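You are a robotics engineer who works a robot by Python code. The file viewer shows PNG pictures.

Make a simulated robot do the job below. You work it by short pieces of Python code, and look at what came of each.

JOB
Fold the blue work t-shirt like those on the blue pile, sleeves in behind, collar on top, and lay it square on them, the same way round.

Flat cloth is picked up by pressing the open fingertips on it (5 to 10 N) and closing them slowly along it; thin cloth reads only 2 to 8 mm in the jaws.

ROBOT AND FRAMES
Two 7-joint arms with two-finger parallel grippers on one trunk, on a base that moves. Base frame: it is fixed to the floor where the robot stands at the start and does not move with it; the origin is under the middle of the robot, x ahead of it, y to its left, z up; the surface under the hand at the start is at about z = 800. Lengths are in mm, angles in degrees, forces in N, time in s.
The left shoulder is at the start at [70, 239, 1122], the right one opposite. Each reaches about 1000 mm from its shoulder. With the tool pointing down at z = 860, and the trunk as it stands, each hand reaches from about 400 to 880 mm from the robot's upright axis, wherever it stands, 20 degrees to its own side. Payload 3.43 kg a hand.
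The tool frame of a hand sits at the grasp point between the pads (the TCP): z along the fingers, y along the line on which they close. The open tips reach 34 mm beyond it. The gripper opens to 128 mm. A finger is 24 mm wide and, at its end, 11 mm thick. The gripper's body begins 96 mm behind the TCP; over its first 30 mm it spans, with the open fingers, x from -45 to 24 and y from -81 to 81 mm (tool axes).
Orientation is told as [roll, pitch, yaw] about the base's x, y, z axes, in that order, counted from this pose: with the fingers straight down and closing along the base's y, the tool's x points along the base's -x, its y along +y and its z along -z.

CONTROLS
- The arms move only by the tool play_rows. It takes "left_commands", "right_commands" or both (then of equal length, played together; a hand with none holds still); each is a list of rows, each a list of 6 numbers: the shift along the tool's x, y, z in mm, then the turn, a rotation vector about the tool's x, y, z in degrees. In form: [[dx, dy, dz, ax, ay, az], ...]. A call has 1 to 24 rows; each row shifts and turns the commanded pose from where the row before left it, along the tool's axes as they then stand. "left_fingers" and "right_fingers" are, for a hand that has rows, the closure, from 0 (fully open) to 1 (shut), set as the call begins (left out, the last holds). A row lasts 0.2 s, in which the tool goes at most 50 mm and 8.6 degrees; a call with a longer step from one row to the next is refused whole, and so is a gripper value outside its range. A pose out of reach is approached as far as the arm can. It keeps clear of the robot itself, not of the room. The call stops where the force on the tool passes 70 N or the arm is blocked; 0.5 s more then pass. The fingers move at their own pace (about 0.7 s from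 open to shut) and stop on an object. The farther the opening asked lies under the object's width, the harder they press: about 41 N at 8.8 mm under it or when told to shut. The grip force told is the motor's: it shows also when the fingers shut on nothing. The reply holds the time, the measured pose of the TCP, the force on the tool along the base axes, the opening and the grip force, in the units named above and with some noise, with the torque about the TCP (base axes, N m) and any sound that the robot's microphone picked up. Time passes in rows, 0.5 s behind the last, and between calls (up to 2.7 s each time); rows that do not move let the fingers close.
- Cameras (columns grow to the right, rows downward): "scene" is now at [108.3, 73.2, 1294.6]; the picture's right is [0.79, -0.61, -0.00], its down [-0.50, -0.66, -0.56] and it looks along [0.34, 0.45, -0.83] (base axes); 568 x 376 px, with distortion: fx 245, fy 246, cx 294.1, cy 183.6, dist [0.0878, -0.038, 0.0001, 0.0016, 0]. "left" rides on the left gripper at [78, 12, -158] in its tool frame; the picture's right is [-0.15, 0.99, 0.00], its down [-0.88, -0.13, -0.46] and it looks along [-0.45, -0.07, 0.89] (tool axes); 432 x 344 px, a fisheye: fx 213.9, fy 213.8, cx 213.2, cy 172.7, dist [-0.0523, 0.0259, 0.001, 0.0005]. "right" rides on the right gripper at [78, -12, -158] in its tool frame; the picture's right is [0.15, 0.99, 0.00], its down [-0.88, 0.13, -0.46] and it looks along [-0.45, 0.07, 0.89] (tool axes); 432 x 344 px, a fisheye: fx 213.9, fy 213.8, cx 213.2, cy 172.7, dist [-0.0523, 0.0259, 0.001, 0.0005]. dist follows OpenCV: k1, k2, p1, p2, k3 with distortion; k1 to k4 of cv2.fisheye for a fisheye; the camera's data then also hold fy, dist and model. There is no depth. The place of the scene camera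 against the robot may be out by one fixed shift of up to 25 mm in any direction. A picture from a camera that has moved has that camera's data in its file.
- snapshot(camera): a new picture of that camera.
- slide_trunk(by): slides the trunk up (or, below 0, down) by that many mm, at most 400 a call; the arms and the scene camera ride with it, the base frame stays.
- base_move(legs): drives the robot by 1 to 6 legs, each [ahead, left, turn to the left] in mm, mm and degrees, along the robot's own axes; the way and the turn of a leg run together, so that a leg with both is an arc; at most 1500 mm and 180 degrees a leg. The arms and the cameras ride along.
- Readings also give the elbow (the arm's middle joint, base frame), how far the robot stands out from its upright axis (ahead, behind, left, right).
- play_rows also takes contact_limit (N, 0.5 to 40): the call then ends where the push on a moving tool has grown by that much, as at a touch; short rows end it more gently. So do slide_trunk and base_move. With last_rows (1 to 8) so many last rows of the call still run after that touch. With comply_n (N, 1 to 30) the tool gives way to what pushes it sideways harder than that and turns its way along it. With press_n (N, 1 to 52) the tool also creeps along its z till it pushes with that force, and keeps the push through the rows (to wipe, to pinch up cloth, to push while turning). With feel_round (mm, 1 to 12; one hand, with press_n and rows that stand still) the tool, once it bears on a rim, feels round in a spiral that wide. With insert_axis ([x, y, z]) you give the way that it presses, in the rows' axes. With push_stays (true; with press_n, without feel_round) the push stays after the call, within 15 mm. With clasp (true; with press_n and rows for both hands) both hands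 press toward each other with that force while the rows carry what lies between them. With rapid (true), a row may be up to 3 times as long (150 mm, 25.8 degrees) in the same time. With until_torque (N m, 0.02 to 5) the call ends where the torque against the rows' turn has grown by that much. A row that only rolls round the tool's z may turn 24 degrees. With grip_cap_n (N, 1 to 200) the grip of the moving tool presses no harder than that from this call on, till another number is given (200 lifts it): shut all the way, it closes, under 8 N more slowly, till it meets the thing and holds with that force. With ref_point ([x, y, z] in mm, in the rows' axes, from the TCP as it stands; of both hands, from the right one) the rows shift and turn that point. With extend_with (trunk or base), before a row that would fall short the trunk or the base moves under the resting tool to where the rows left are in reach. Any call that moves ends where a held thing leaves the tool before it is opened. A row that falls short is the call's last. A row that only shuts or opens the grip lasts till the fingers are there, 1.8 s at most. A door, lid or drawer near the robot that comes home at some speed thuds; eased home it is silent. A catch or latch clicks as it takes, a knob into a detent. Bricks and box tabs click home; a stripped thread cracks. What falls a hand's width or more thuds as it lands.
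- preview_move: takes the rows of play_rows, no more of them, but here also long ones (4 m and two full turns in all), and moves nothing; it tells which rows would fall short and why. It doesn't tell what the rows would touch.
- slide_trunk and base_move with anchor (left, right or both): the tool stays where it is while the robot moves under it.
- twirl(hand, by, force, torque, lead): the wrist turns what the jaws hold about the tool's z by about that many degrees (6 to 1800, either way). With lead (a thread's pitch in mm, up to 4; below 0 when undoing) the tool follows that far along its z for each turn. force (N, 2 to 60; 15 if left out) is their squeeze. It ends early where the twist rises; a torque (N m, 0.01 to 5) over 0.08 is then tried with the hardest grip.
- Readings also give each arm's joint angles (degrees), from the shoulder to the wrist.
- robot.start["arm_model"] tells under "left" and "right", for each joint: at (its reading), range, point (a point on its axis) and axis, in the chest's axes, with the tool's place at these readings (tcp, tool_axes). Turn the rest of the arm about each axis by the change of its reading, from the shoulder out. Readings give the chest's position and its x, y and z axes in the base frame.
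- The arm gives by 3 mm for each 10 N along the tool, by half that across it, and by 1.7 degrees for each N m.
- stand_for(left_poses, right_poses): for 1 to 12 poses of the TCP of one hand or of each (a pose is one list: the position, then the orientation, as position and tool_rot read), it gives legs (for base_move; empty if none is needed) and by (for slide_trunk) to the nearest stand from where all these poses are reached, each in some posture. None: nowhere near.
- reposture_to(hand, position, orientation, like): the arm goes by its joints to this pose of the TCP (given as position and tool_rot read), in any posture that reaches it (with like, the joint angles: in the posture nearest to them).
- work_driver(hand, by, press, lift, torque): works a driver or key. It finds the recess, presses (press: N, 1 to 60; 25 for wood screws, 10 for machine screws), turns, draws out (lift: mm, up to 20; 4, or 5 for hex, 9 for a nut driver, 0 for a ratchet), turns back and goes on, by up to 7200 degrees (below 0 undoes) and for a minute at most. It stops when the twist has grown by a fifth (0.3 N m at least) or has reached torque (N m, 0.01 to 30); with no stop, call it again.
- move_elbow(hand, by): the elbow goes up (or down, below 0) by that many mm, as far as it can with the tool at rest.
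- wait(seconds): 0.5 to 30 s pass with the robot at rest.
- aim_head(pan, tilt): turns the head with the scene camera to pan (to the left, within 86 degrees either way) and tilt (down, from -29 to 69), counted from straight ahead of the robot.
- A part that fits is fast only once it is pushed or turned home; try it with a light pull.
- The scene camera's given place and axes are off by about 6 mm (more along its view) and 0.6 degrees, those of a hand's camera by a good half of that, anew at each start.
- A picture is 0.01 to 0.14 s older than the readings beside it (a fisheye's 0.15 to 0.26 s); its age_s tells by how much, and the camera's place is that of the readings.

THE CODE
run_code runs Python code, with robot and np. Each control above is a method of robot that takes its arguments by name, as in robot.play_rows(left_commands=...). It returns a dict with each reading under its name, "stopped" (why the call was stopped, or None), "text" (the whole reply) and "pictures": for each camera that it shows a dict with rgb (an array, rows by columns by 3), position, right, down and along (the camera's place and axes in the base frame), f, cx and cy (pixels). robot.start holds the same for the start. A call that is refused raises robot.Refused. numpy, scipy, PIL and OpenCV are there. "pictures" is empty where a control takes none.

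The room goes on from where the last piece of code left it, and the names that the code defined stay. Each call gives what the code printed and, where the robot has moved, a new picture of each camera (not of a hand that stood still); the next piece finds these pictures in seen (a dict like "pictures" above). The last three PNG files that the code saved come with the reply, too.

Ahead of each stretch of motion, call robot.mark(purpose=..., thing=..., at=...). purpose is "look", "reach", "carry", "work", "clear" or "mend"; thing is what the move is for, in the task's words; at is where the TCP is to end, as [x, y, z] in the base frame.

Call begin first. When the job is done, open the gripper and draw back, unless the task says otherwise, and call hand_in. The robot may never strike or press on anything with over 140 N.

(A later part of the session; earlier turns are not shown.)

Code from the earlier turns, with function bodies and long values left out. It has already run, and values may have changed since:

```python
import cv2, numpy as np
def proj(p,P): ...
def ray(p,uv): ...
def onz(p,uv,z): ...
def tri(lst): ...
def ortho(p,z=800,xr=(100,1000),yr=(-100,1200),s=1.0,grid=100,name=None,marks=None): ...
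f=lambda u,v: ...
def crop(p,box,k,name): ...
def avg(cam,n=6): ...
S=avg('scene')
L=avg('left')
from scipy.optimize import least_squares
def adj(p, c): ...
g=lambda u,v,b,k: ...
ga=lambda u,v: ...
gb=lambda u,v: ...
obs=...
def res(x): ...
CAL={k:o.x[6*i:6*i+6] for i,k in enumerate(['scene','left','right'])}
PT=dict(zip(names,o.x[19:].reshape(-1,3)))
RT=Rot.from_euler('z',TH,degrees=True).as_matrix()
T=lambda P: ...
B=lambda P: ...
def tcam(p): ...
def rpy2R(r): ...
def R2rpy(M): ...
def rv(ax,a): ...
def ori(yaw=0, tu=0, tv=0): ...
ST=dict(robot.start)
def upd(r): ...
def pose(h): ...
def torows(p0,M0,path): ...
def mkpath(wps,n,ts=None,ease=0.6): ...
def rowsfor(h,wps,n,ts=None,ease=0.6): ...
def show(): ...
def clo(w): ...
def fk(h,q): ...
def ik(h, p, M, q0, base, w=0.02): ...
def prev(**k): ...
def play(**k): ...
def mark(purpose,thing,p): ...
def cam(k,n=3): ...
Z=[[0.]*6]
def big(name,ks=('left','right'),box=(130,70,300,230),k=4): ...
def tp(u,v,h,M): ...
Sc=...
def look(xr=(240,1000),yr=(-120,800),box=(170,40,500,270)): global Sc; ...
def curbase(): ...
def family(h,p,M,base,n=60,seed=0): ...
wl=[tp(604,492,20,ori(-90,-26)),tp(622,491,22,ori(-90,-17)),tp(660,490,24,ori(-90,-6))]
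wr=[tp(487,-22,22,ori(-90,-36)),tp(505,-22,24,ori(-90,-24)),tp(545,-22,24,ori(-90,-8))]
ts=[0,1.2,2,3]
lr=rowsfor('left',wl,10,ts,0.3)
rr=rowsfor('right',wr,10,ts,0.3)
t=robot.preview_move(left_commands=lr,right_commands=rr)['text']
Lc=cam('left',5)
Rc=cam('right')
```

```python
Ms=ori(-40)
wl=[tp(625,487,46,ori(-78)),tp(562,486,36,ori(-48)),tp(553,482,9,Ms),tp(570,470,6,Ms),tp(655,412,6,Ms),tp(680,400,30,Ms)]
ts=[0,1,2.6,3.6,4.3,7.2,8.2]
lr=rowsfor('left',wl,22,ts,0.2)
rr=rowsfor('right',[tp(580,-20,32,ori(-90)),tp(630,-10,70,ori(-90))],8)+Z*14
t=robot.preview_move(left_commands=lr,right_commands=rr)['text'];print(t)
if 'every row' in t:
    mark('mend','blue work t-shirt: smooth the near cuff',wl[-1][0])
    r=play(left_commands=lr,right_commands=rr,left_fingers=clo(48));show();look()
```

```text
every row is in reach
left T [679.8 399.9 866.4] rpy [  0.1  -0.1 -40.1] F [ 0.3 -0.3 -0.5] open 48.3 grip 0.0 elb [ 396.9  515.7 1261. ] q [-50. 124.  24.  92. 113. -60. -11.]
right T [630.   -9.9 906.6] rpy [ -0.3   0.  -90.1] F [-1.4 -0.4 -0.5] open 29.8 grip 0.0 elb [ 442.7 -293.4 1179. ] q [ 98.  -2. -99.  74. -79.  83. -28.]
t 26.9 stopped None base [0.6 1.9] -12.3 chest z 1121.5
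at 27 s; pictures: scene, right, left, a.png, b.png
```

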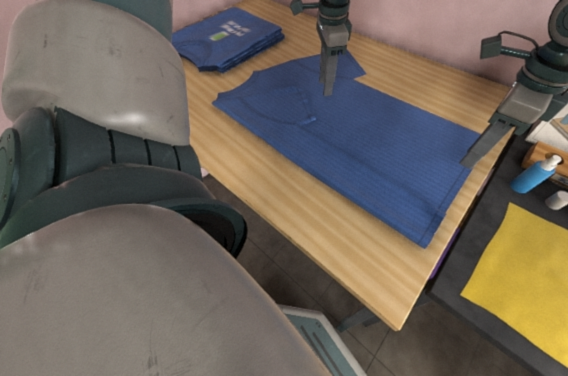

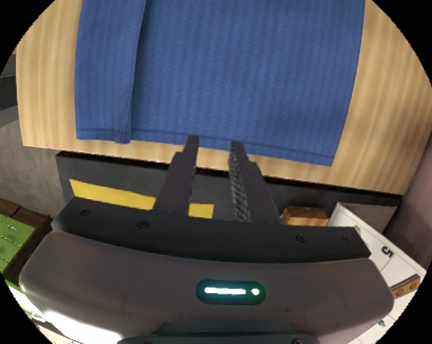

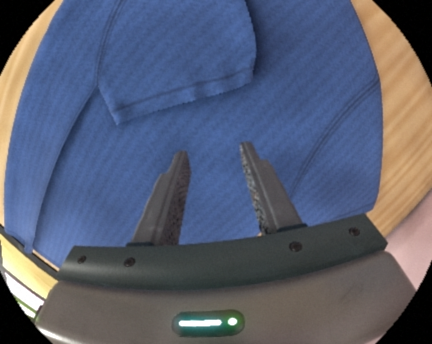

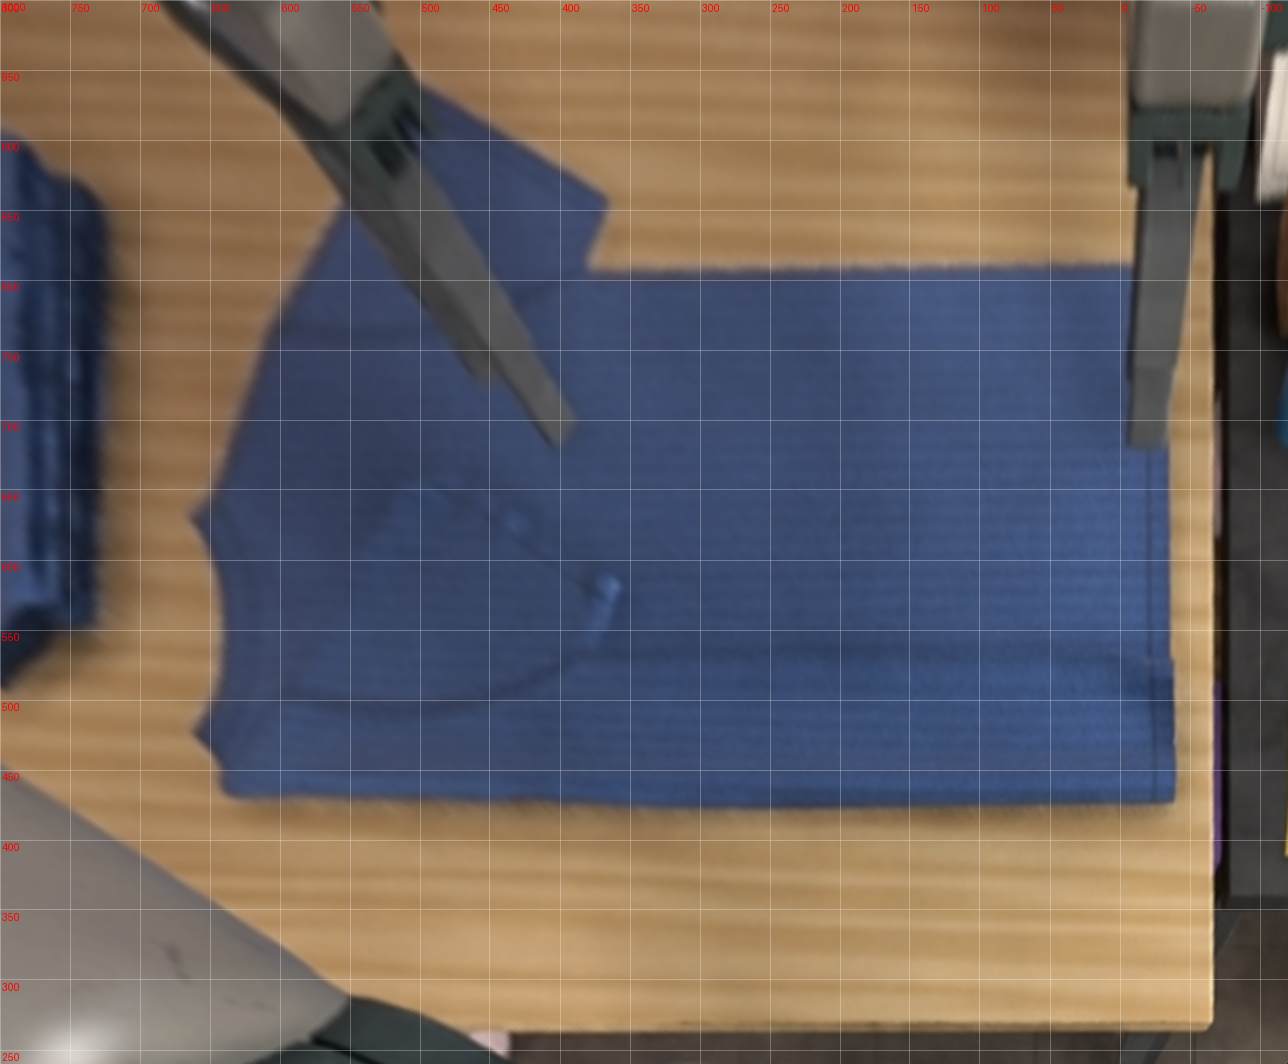

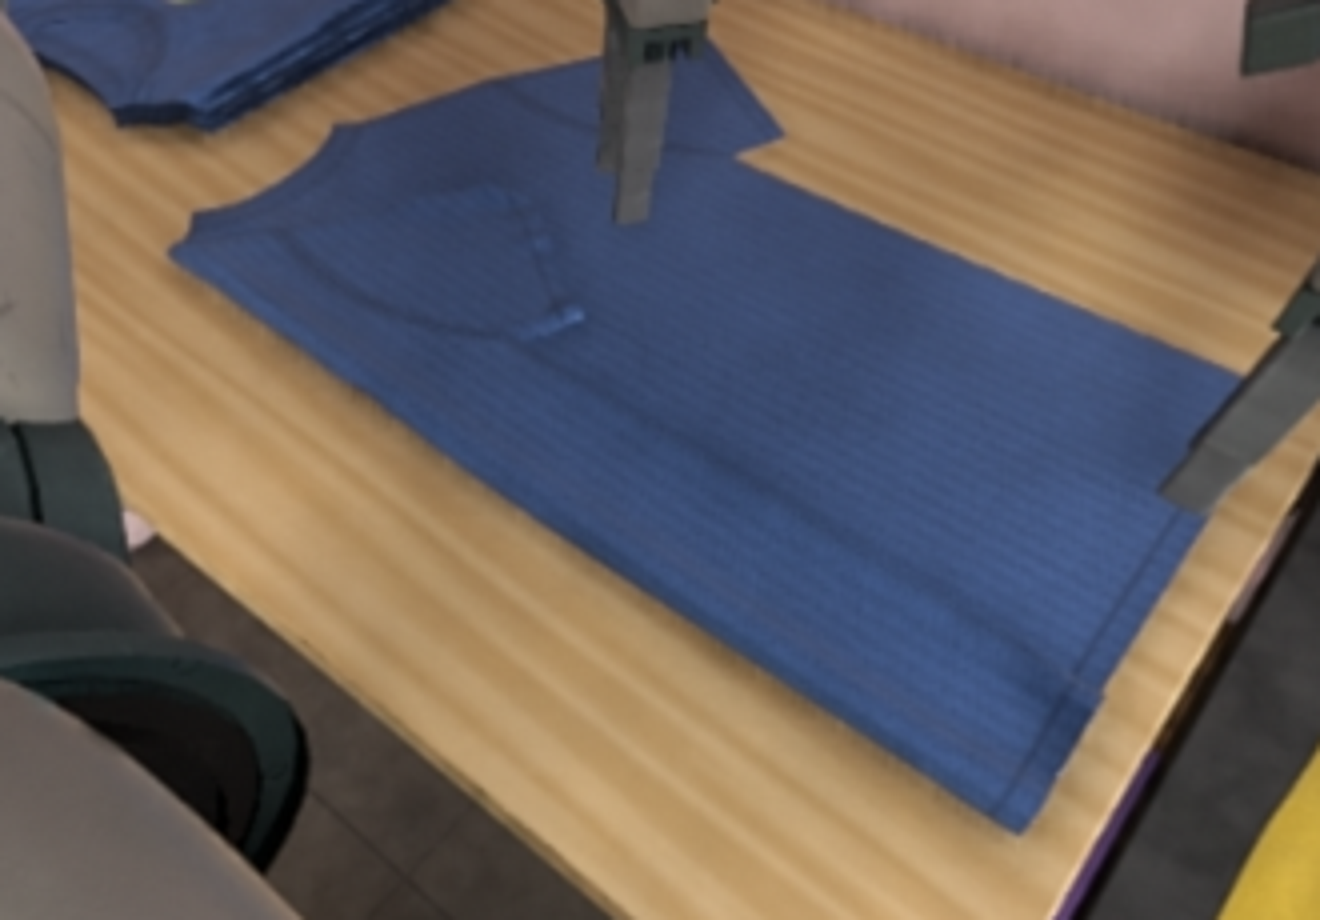

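```python
def tst(h,p,M,base,q0):
    q,e,pts=ik(h,np.array(p,float),M,np.array(q0,float),base,w=0.03); return q,e,pts
qL=[100,20,-105,70,100,-85,-90]; qR=[98,5,-100,80,-80,83,-30]
b1=(62,293,-12.3,1121.5)
for nm,h,p,M,b,q0 in [
 ('far sleeve','left',[912,500,836],ori(-90),b1,qL),('far sleeve+90','left',[912,500,836],ori(90),b1,[100,20,-105,70,100,-85,90]),
 ('end sleeve','left',[515,500,850],ori(-90),b1,qL),
 ('far hem','right',[787,-20,836],ori(-90),b1,qR),('end hem','right',[625,-20,850],ori(-90,35),b1,qR),
 ('hem L far','left',[670,-15,840],ori(0),b1,qL),('hem R near','right',[455,-15,840],ori(0),b1,qR),
 ('hem L far end','left',[670,610,860],ori(0,0,-20),b1,qL),('hem R near end','right',[455,610,860],ori(0,0,-10),b1,qR),
 ('pick L','left',[460,320,840],ori(0),b1,qL),('pick R','right',[665,320,840],ori(0),b1,qR),
 ('lay L','left',[835,970,880],ori(-90,0,12),(130,600,20,1121),qL),('lay R','right',[835,770,880],ori(-90,0,12),(130,600,20,1121),qR),
 ('hang L','left',[560,970,1240],ori(-90,0,12),(130,600,20,1300),qL),('hang R','right',[560,770,1240],ori(-90,0,12),(130,600,20,1300),qR),
 ]:
    q,e,pts=tst(h,p,M,b,q0); print(nm,np.round(q),round(e,1),'elb',np.round(pts[3]),'wr',np.round(pts[5]))
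```

```text
far sleeve [  91.   30. -107.   45.  103.  -80.  -65.] 0.0 elb [ 598.  613. 1124.] wr [ 912.  500. 1072.]
far sleeve+90 [  91.   30. -107.   45.  103.  -80.  115.] 0.0 elb [ 598.  613. 1125.] wr [ 912.  500. 1072.]
end sleeve [  97.   65. -107.  140.   85.  -81.   -3.] 0.0 elb [ 467.  830. 1142.] wr [ 515.  500. 1086.]
far hem [  91.   16. -102.   54.  -82.   81.  -65.] 0.0 elb [ 472. -132. 1121.] wr [ 787.  -20. 1072.]
end hem [  87.   47. -100.  124. -133.   69.  -15.] 0.0 elb [ 325. -310. 1100.] wr [ 490.  -20. 1043.]
hem L far [  98.  -15. -117.   51.  115.  -73.   73.] 0.1 elb [ 546.  288. 1162.] wr [ 670.  -15. 1076.]
hem R near [  98.   48. -109.  131.  -94.   77. -109.] 0.0 elb [ 318. -313. 1156.] wr [ 455.  -15. 1076.]
hem L far end [ 103.   76. -112.  105.  107.  -67.   36.] 0.1 elb [ 397.  881. 1141.] wr [ 670.  691. 1082.]
hem R near end [ 83. -20. -90.  92. -97.  80. -80.] 127.5 elb [ 496.  132. 1074.] wr [ 469.  469. 1087.]
pick L [ 87.  33. -96. 139.  82. -87. 119.] 0.1 elb [ 593.  630. 1099.] wr [ 460.  320. 1076.]
pick R [  92.   -6. -100.   75.  -85.   80. -112.] 0.0 elb [ 508.   25. 1129.] wr [ 665.  320. 1076.]
lay L [  96.    6. -109.   49.   96.  -85.  -68.] 0.0 elb [ 512. 1007. 1158.] wr [ 835.  921. 1111.]
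lay R [ 94.  23. -99.  76. -81.  72. -18.] 0.0 elb [ 707.  410. 1144.] wr [ 835.  721. 1111.]
hang L [ 123.   36. -107.  113.  109.  -93.  -38.] 0.0 elb [ 328. 1166. 1494.] wr [ 560.  921. 1471.]
hang R [116.  22. -92. 117. -70.  75.  25.] 0.0 elb [ 668.  401. 1480.] wr [ 560.  721. 1471.]
at 27 s; pictures: none, as the robot has not moved
```

```python
mark('reach','blue work t-shirt: far sleeve',[835,207,935])
r=play(left_commands=rowsfor('left',[([655,415,945],ori(-50))],4),left_fingers=clo(40))
def repo(h,p,M,like):
    return upd(robot.reposture_to(hand=h,position=[float(a) for a in B(p)],orientation=[float(a) for a in R2rpy(RT@M)],like=[float(a) for a in like]))
try:
    r=repo('left',[835,207,935],ori(-90),[97,25,-107,52,103,-80,-65])
except robot.Refused as e: print('refused',e)
show()
```

```text
left T [834.8 207.  934.8] rpy [  0.   -0.1 -90.1] F [-0.1 -0.3 -0.6] open 40.3 grip 0.0 elb [ 522.4  351.1 1185. ] q [ 101.   34. -107.   54.  104.  -87.  -60.]
right T [630.   -9.8 906.6] rpy [ -0.3   0.  -90.1] F [-0.4 -0.5 -1.1] open 29.8 grip 0.1 elb [ 441.7 -293.2 1179. ] q [ 98.  -2. -99.  74. -79.  83. -27.]
t 35.9 stopped None base [0.6 1.9] -12.3 chest z 1120.8
at 36 s; pictures: scene, left
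```

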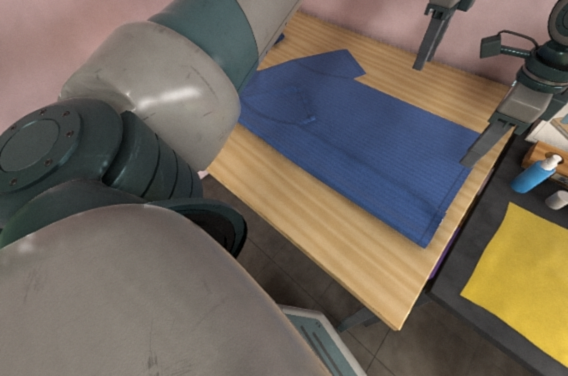

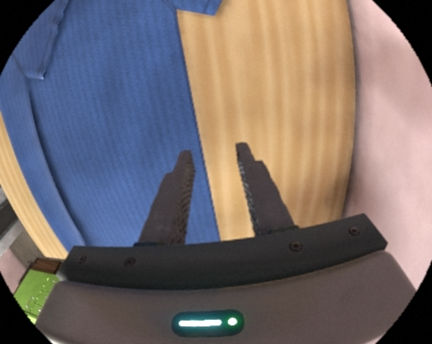

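```python
mark('reach','blue work t-shirt: far sleeve and far hem corner',[897,500,935])
r=upd(robot.base_move(legs=[[0,300,0]],anchor='right'));show()
r=upd(robot.aim_head(pan=15,tilt=50))
Sc=cam('scene',5);Lc=cam('left');Rc=cam('right')
ortho(Sc,z=803,xr=(240,1100),yr=(-150,1120),s=1.1,grid=50,name='a.png')
ortho(Lc,z=803,xr=(600,1100),yr=(250,750),s=2,grid=20,name='b.png');ortho(Rc,z=803,xr=(380,900),yr=(-150,250),s=2,grid=20,name='c.png');
```

```text
left T [897.4 490.1 934.9] rpy [  0.1  -0.1 -90.3] F [-0.1 -0.5 -0.4] open 40.3 grip 0.0 elb [ 586.   636.1 1185. ] q [ 101.   34. -107.   54.  104.  -87.  -60.]
right T [628.3 -18.5 906.6] rpy [ -0.3   0.  -90.3] F [-0.2 -0.4 -0.3] open 29.8 grip 0.0 elb [ 386.2 -255.9 1185. ] q [ 101.   35. -102.  100.  -82.   83.  -39.]
t 42.3 stopped None base [ 62.6 287.8] -12.3 chest z 1121.3
at 44 s; pictures: scene, right, left, a.png, b.png, c.png
```

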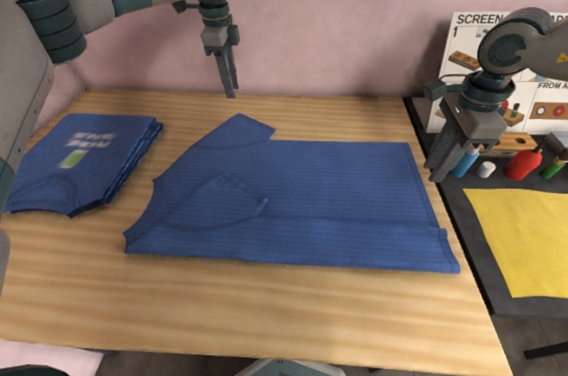

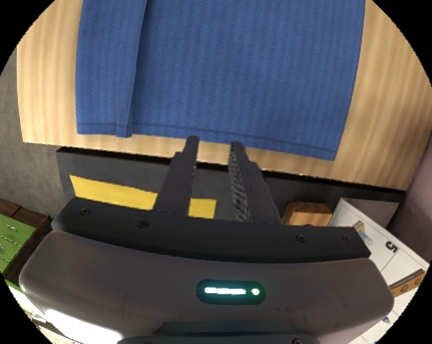

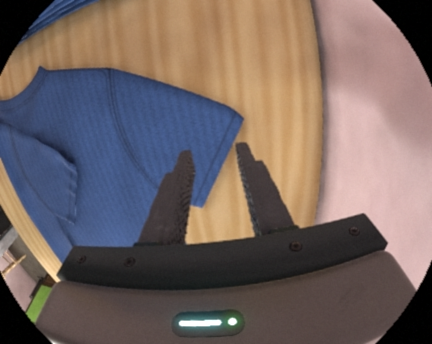

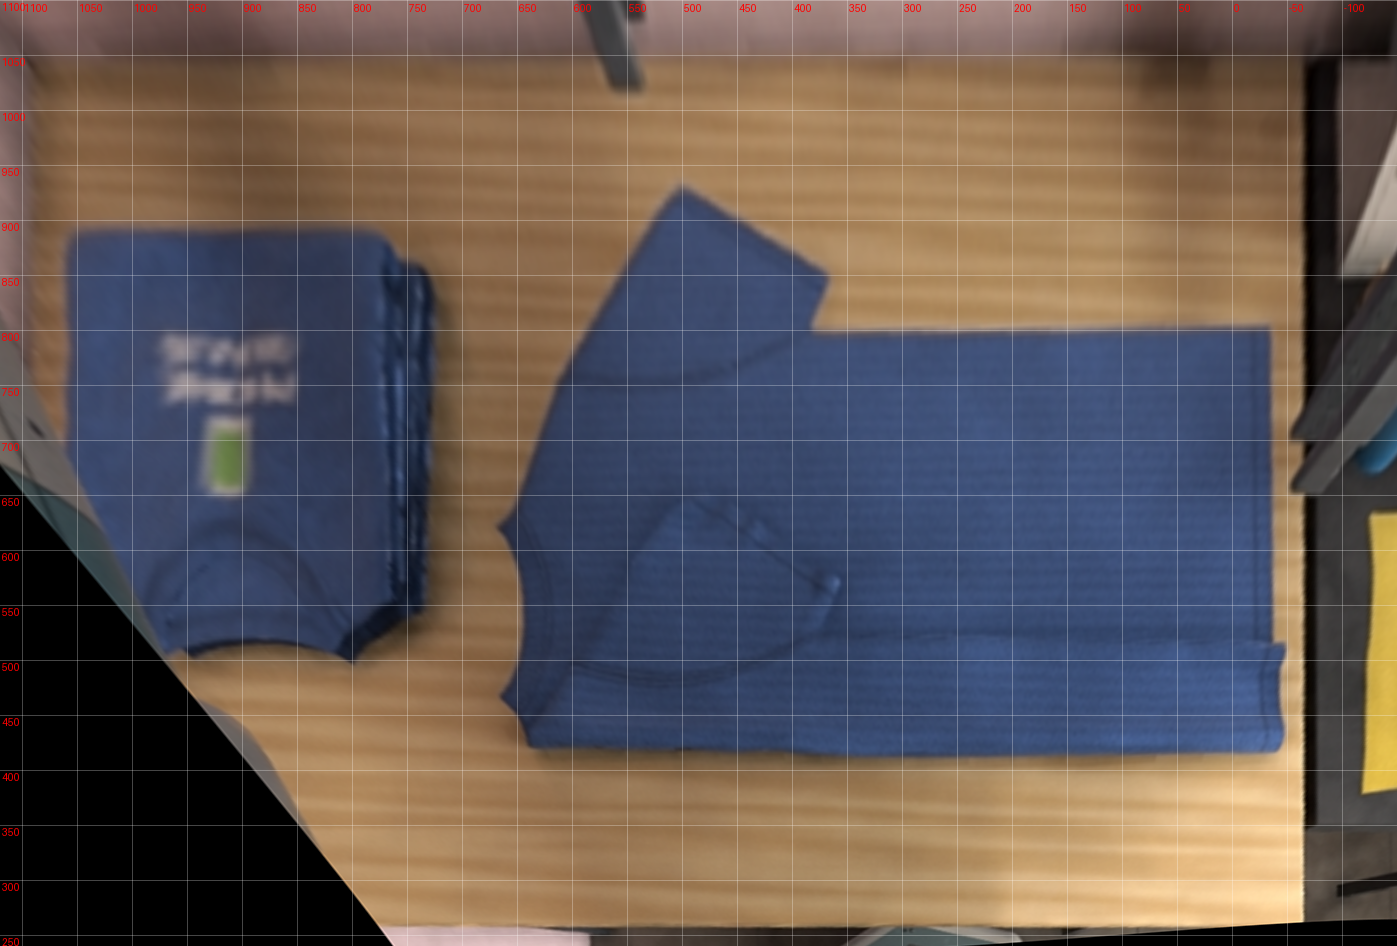

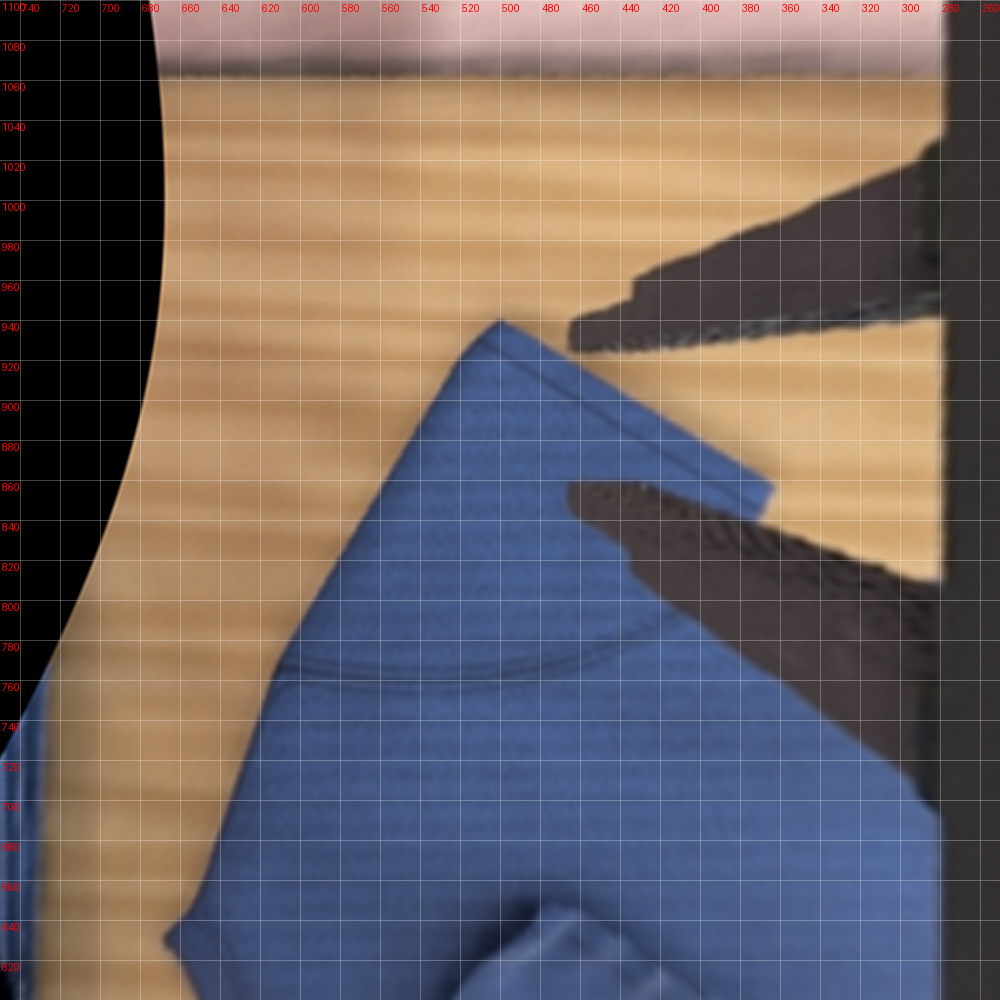

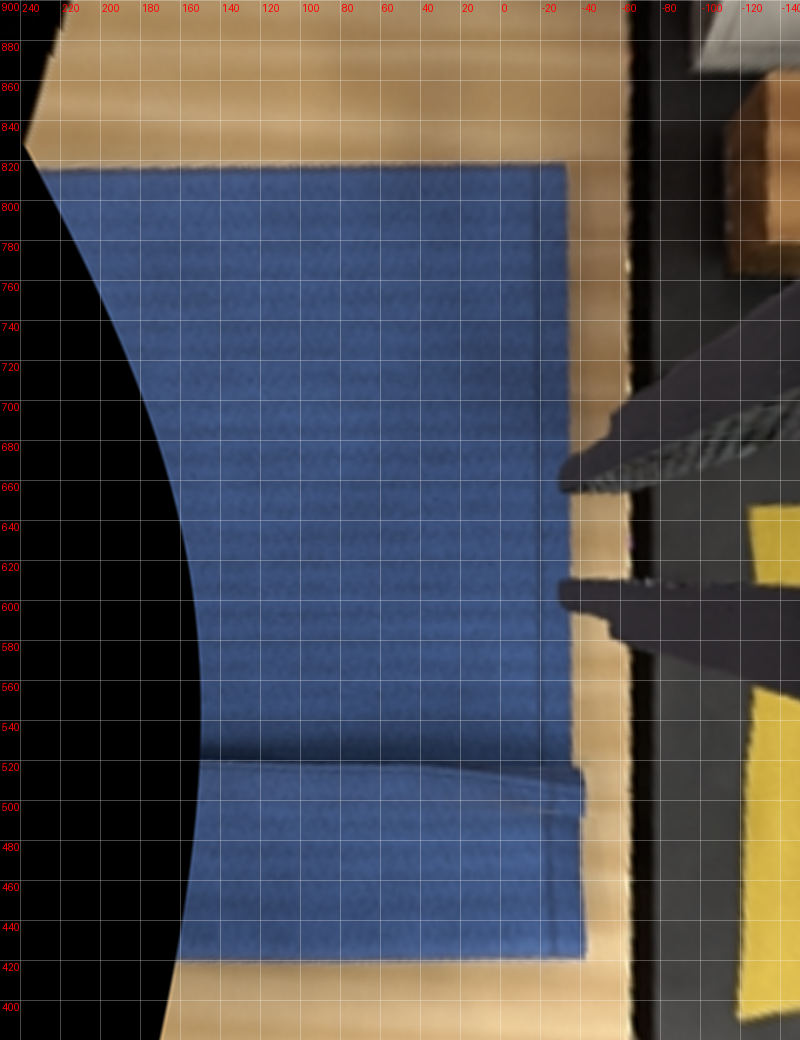

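```python
S2=avg('scene',8)
crop(S2,(0,90,290,280),5,'a.png');crop(S2,(280,80,568,376),4,'b.png')
```

```text
at 44 s; pictures: a.png, b.png
```

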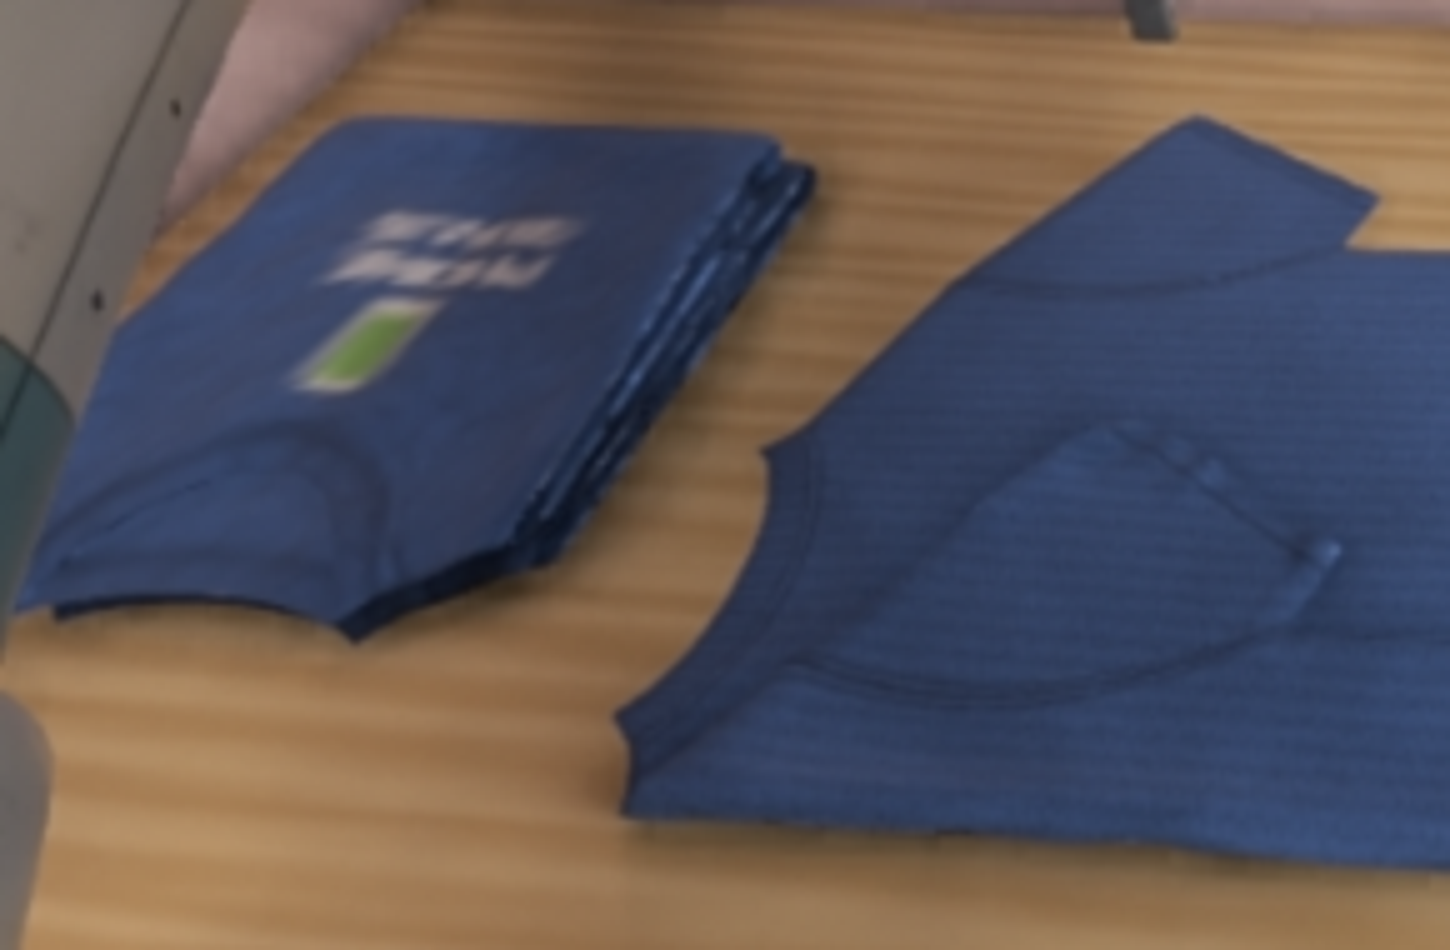

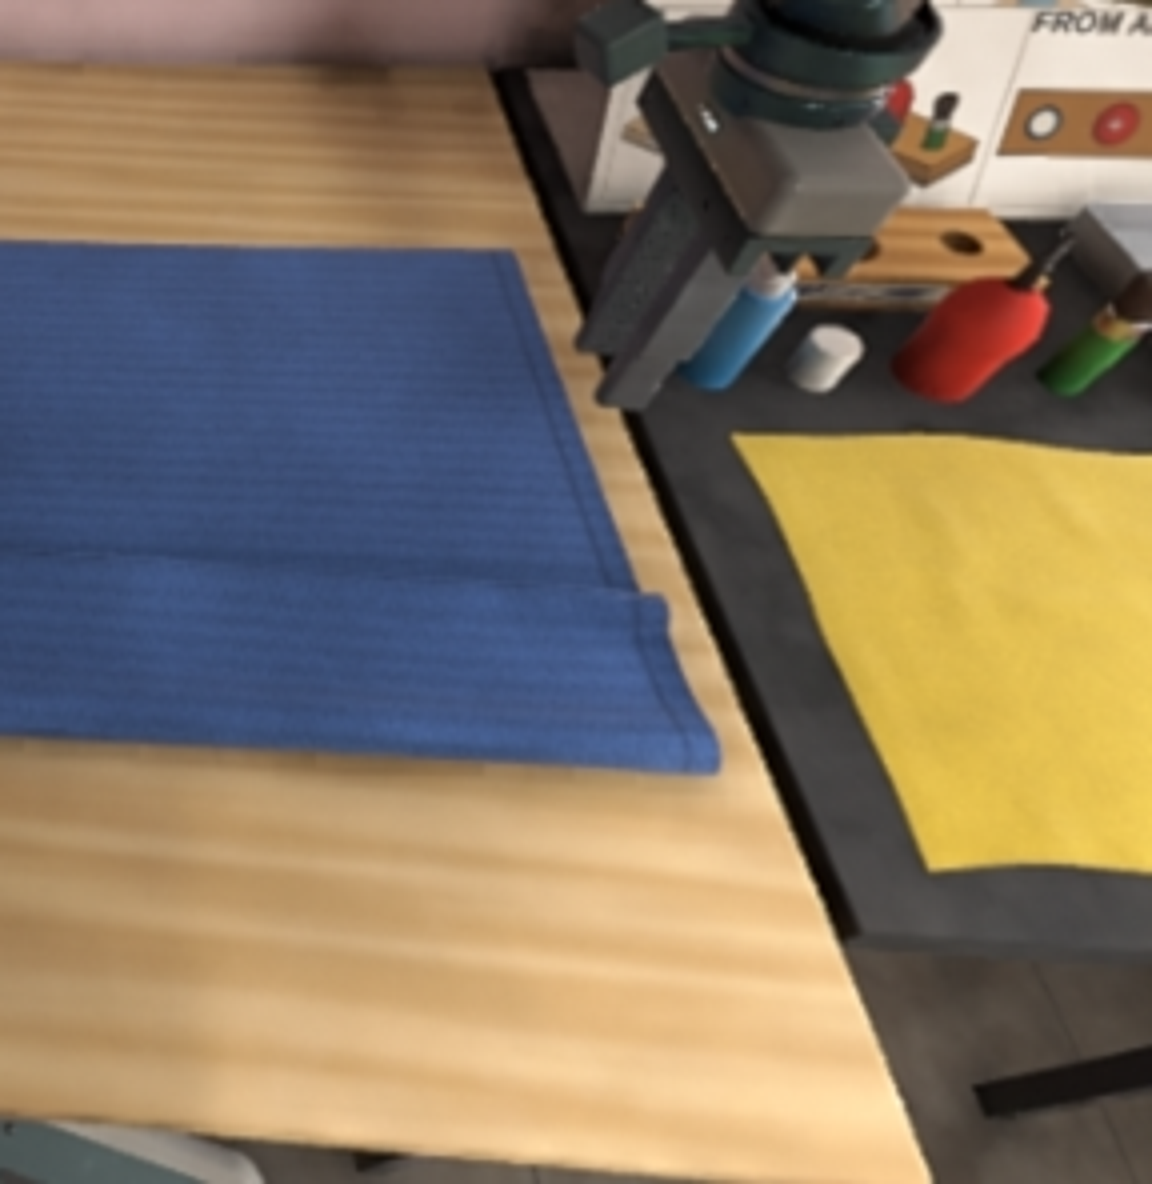

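```python
a2=lambda u,v:g(u,v,(0,90),5); b2=lambda u,v:g(u,v,(280,80),4)
def sadj(p,c,head):
    q=adj(p,c[:6]); q['position']=q['position']+rv([0,0,1],head)@c[6:9]; return q
known2=[(a2(1198,115),[940,501,803]),(a2(1381,198),[856,365,803]),(a2(1348,246),[810,382,803]),(a2(762,450),[630,668,803]),(a2(613,716),[479,665,804]),
 (b2(514,252),[816,-33,803]),(b2(488,68),[1063,-65,800.5]),(b2(732,434),[646,-123,802]),(b2(928,871),[391,-117,802])]
known1=[(obs[n]['S'],T(PT[n])) for n in ['hemN','tabN','pitN','cuffN','tipN','neckN','neckF','shN','_yel1','_yel2']]
def res2(c):
    r=[]
    for P_,kn in((S,known1),(S2,known2)):
        q=tcam(sadj(P_,c,-0.3))
        for uv,X in kn: r+=list((proj(q,np.array(X,float))-uv)/0.7)
    return np.r_[r,c[:3]/[4,4,7],c[3:6]/0.6,c[6:9]/14]
o2=least_squares(res2,np.zeros(9));CS=o2.x;print(o2.cost,CS);print(o2.fun[:-9].reshape(-1,2).T*0.7)
def cam(k,n=3):
    p=avg(k,n)
    return tcam(sadj(p,CS,ST['robot x, y, heading'][2])) if k=='scene' else tcam(adj(p,CAL[k]))
A1=tcam(sadj(S,CS,-0.3));A2=tcam(sadj(S2,CS,-0.3));L0=tcam(adj(L,CAL['left']))
print('logo',tri([(A1,ga(695,363)),(A2,a2(368,346)),(L0,gb(603,560))]))
print('neckR top',tri([(A1,ga(478,672)),(A2,a2(336,623)),(L0,gb(430,150))]))
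print('neckL top',tri([(A1,ga(210,507)),(A2,a2(15,612))]))
print('neckR bot',tri([(A1,ga(495,717)),(A2,a2(355,644)),(L0,gb(397,155))]))
print('neckL bot',tri([(A1,ga(252,550)),(A2,a2(55,619))]))
print('shR top',tri([(A1,ga(690,665)),(A2,a2(513,543)),(L0,gb(360,295))]))
print('farR top',tri([(A2,a2(775,138)),(L0,gb(368,1080))]))
print('farL top',tri([(A1,ga(850,68)),(A2,a2(352,119))]))
print('sign foot',onz(A2,b2(588,212),801),'sign top ray',[onz(A2,np.array([452,12.]),z) for z in(950,1000,1050)])
ortho(A2,z=830,xr=(450,950),yr=(650,1100),s=2,grid=20,name='a.png');ortho(A1,z=830,xr=(450,950),yr=(650,1100),s=2,grid=20,name='b.png');
```

```text
8.756369215751619 [ -2.2  -1.6   6.2  -0.1  -0.8  -0.3  11.9 -13.9  -1. ]
[[-0.5  0.4 -0.1 -0.  -0.4 -0.  -0.1 -0.2  0.1  0.2  0.1  0.5  0.1 -0.2  0.7 -0.3 -0.3 -0.9  0.4]
 [ 0.  -0.  -0.  -0.2 -0.  -0.1  0.  -0.9  0.3  0.2  0.3  0.8  0.5  0.5 -0.9 -0.8  0.1 -0.   0.2]]
logo (array([666.3, 872.7, 833.4]), [array([0.1, 0.3]), array([ 0.2, -0.2]), array([ 0.3, -0.3])])
neckR top (array([506.5, 794.9, 822.7]), [array([ 0.1, -0.2]), array([-0.7,  0.2]), array([-0.5,  0.1])])
neckL top (array([503.1, 937.4, 825.3]), [array([ 0.1, -0. ]), array([-0.2,  0.2])])
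neckR bot (array([508.8, 800. , 802.8]), [array([0.1, 0.2]), array([ 0.1, -0.2]), array([ 0.1, -0.2])])
neckL bot (array([514.6, 947.6, 802.2]), [array([-0.1, -0. ]), array([ 0.1, -0.1])])
shR top (array([547.6, 735.8, 831. ]), [array([-0.3, -0.4]), array([-1.3,  0. ]), array([-1.3,  0.5])])
farR top (array([854.2, 739.5, 833.9]), [array([0.4, 0.2]), array([ 0.3, -0.1])])
farL top (array([844.5, 988.4, 842.9]), [array([-0.2,  0.1]), array([ 0.1, -0.2])])
sign foot [862.8 -98.8 801. ] sign top ray [array([1408.7, -273.1,  950. ]), array([1239.3, -195.7, 1000. ]), array([1069.9, -118.3, 1050. ])]
at 44 s; pictures: a.png, b.png
```

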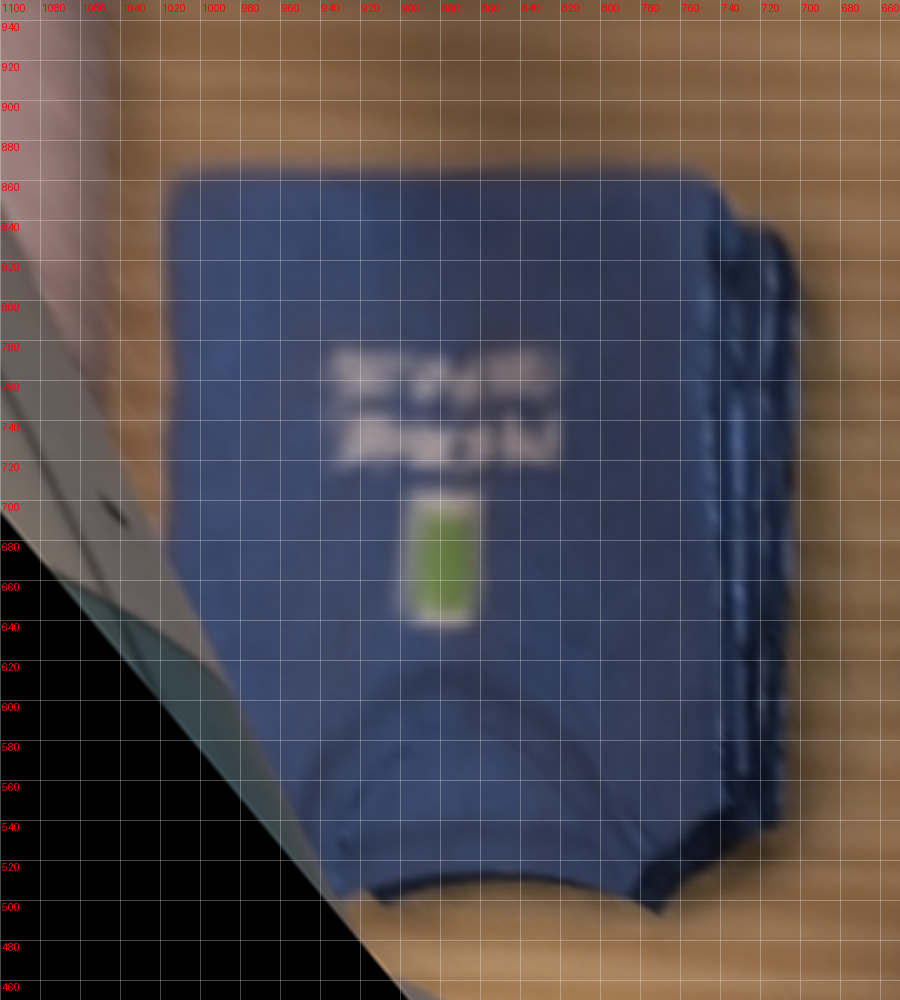

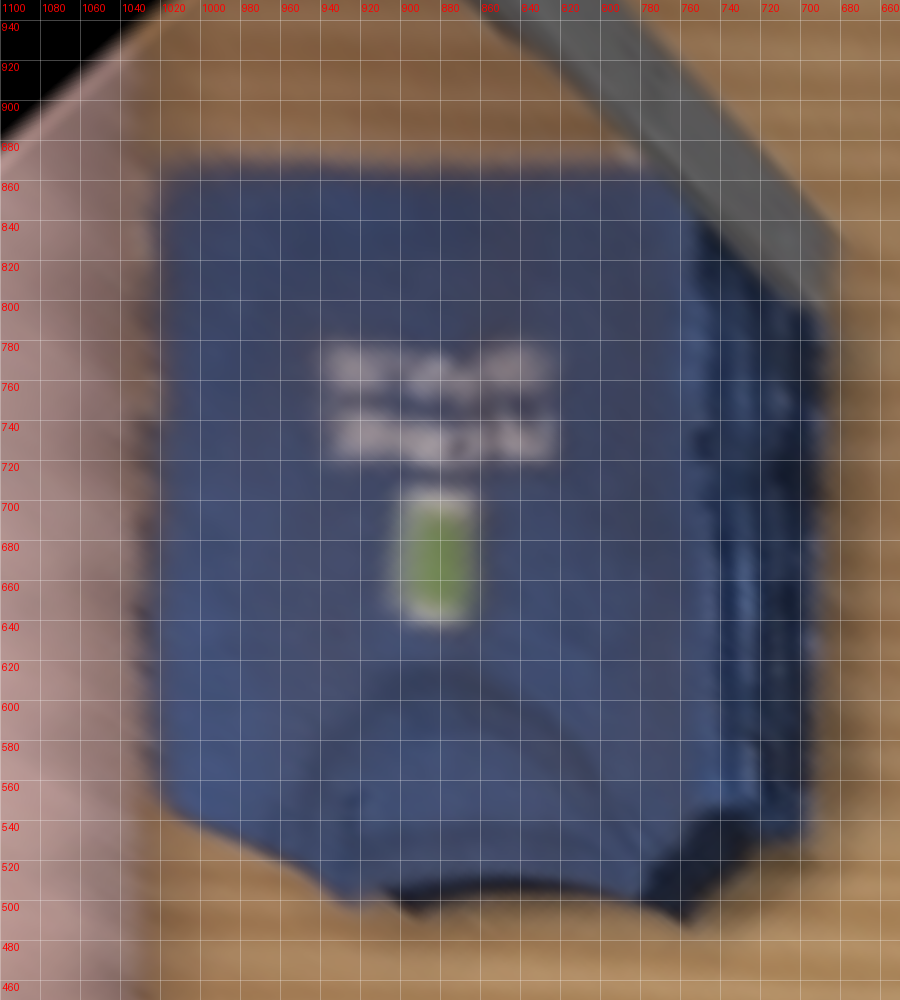

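```python
M=ori(-90)
mark('reach','blue work t-shirt: far sleeve and far hem corner',[910,498,836])
lr=rowsfor('left',[tp(909,497,35,M),tp(910,498,5,M)],10);rr=rowsfor('right',[tp(760,-17,50,M),tp(790,-17,25,M),tp(791,-17,5,M)],10)
t=robot.preview_move(left_commands=lr,right_commands=rr)['text'];print(t)
if 'every row' in t:
    r=play(left_commands=lr,right_commands=rr,right_fingers=clo(40));show()
    r=play(left_commands=Z*5,right_commands=Z*5,press_n=7);show();big('a.png')
```

```text
every row is in reach
left T [910.1 498.5 841.3] rpy [  0.   -0.1 -90. ] F [0.2 0.1 0. ] open 40.3 grip 0.0 elb [ 593.8  624.2 1133. ] q [  93.   32. -108.   49.  103.  -80.  -63.]
right T [791.4 -16.6 841.5] rpy [  0.2   0.2 -89.8] F [-0.1 -0.6  0.1] open 39.9 grip 0.1 elb [ 471.8 -137.1 1125. ] q [  91.   16. -101.   56.  -83.   81.  -64.]
t 46.3 stopped None base [ 62.6 287.7] -12.3 chest z 1120.5
left T [909.9 498.5 836.3] rpy [ -0.   -0.2 -89.9] F [-1.4  0.4  7.4] open 40.3 grip 0.3 elb [ 595.1  620.8 1128. ] q [  93.   32. -107.   48.  102.  -80.  -63.]
right T [791.4 -16.5 837.5] rpy [  0.2   0.1 -89.8] F [-0.3 -1.2  7.7] open 39.9 grip 0.0 elb [ 472.4 -134.2 1122. ] q [  91.   16. -101.   55.  -83.   81.  -64.]
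t 47.6 stopped None base [ 62.6 287.7] -12.3 chest z 1120.7
at 48 s; pictures: scene, right, left, a.png
```

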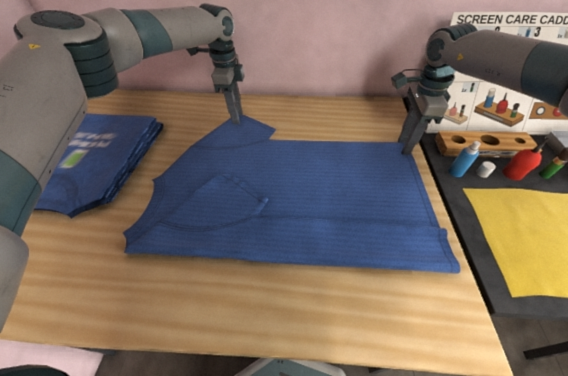

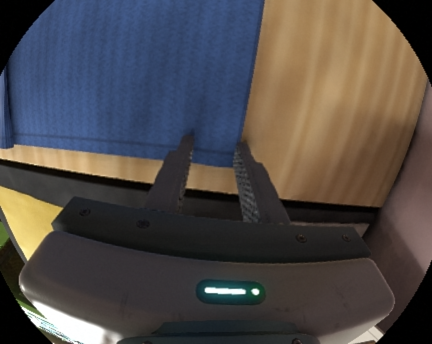

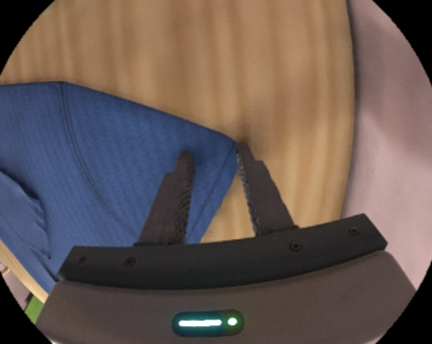

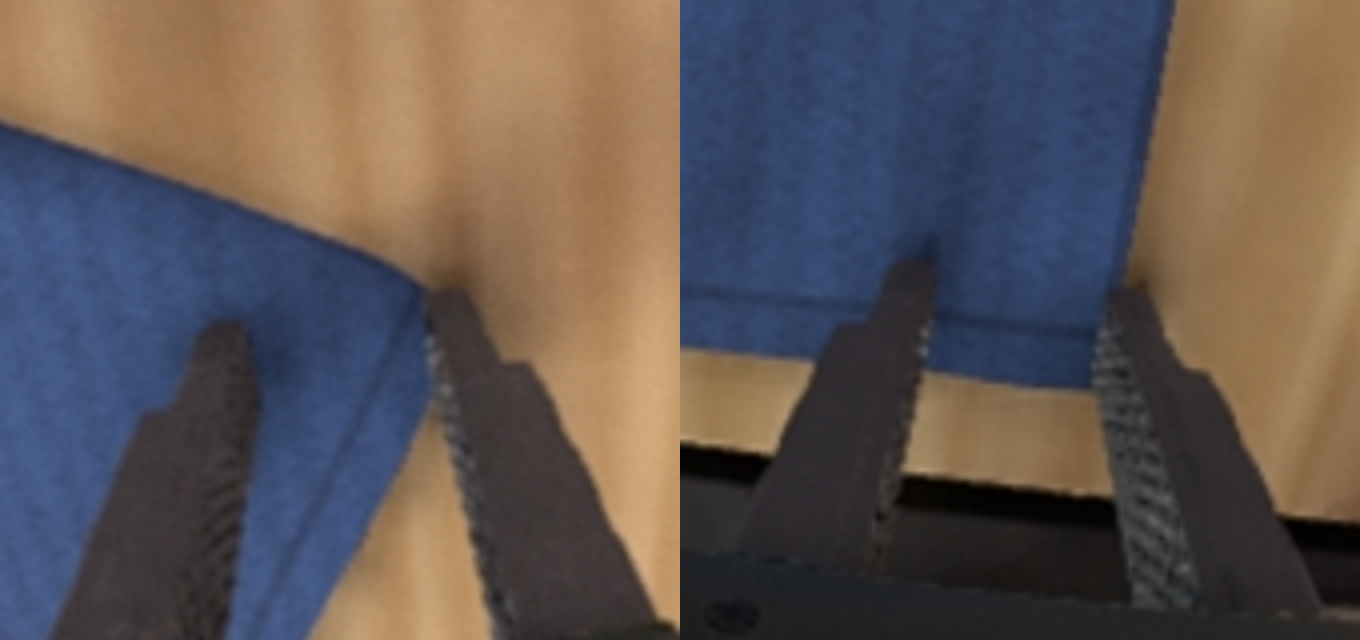

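```python
mark('work','blue work t-shirt: pinch the far side',[910,498,836])
r=play(left_commands=Z*7,right_commands=Z*7,press_n=7,left_fingers=1,right_fingers=1,grip_cap_n=40)
show();look(box=(100,80,480,290));big('c.png')
```

```text
left T [909.8 497.5 836.4] rpy [  0.1  -0.1 -90.2] F [0.4 0.5 7.2] open 3.8 grip 40.5 elb [ 595.3  621.8 1129. ] q [  93.   32. -107.   48.  102.  -80.  -63.]
right T [790.9 -16.2 837.7] rpy [  0.2  -0.2 -89.8] F [-2.3 -0.   6.6] open 3.8 grip 40.8 elb [ 472.4 -134.2 1122. ] q [  91.   16. -101.   55.  -83.   81.  -64.]
t 50.3 stopped None base [ 62.6 287.7] -12.3 chest z 1120.5
at 50 s; pictures: scene, right, left, a.png, b.png, c.png
```

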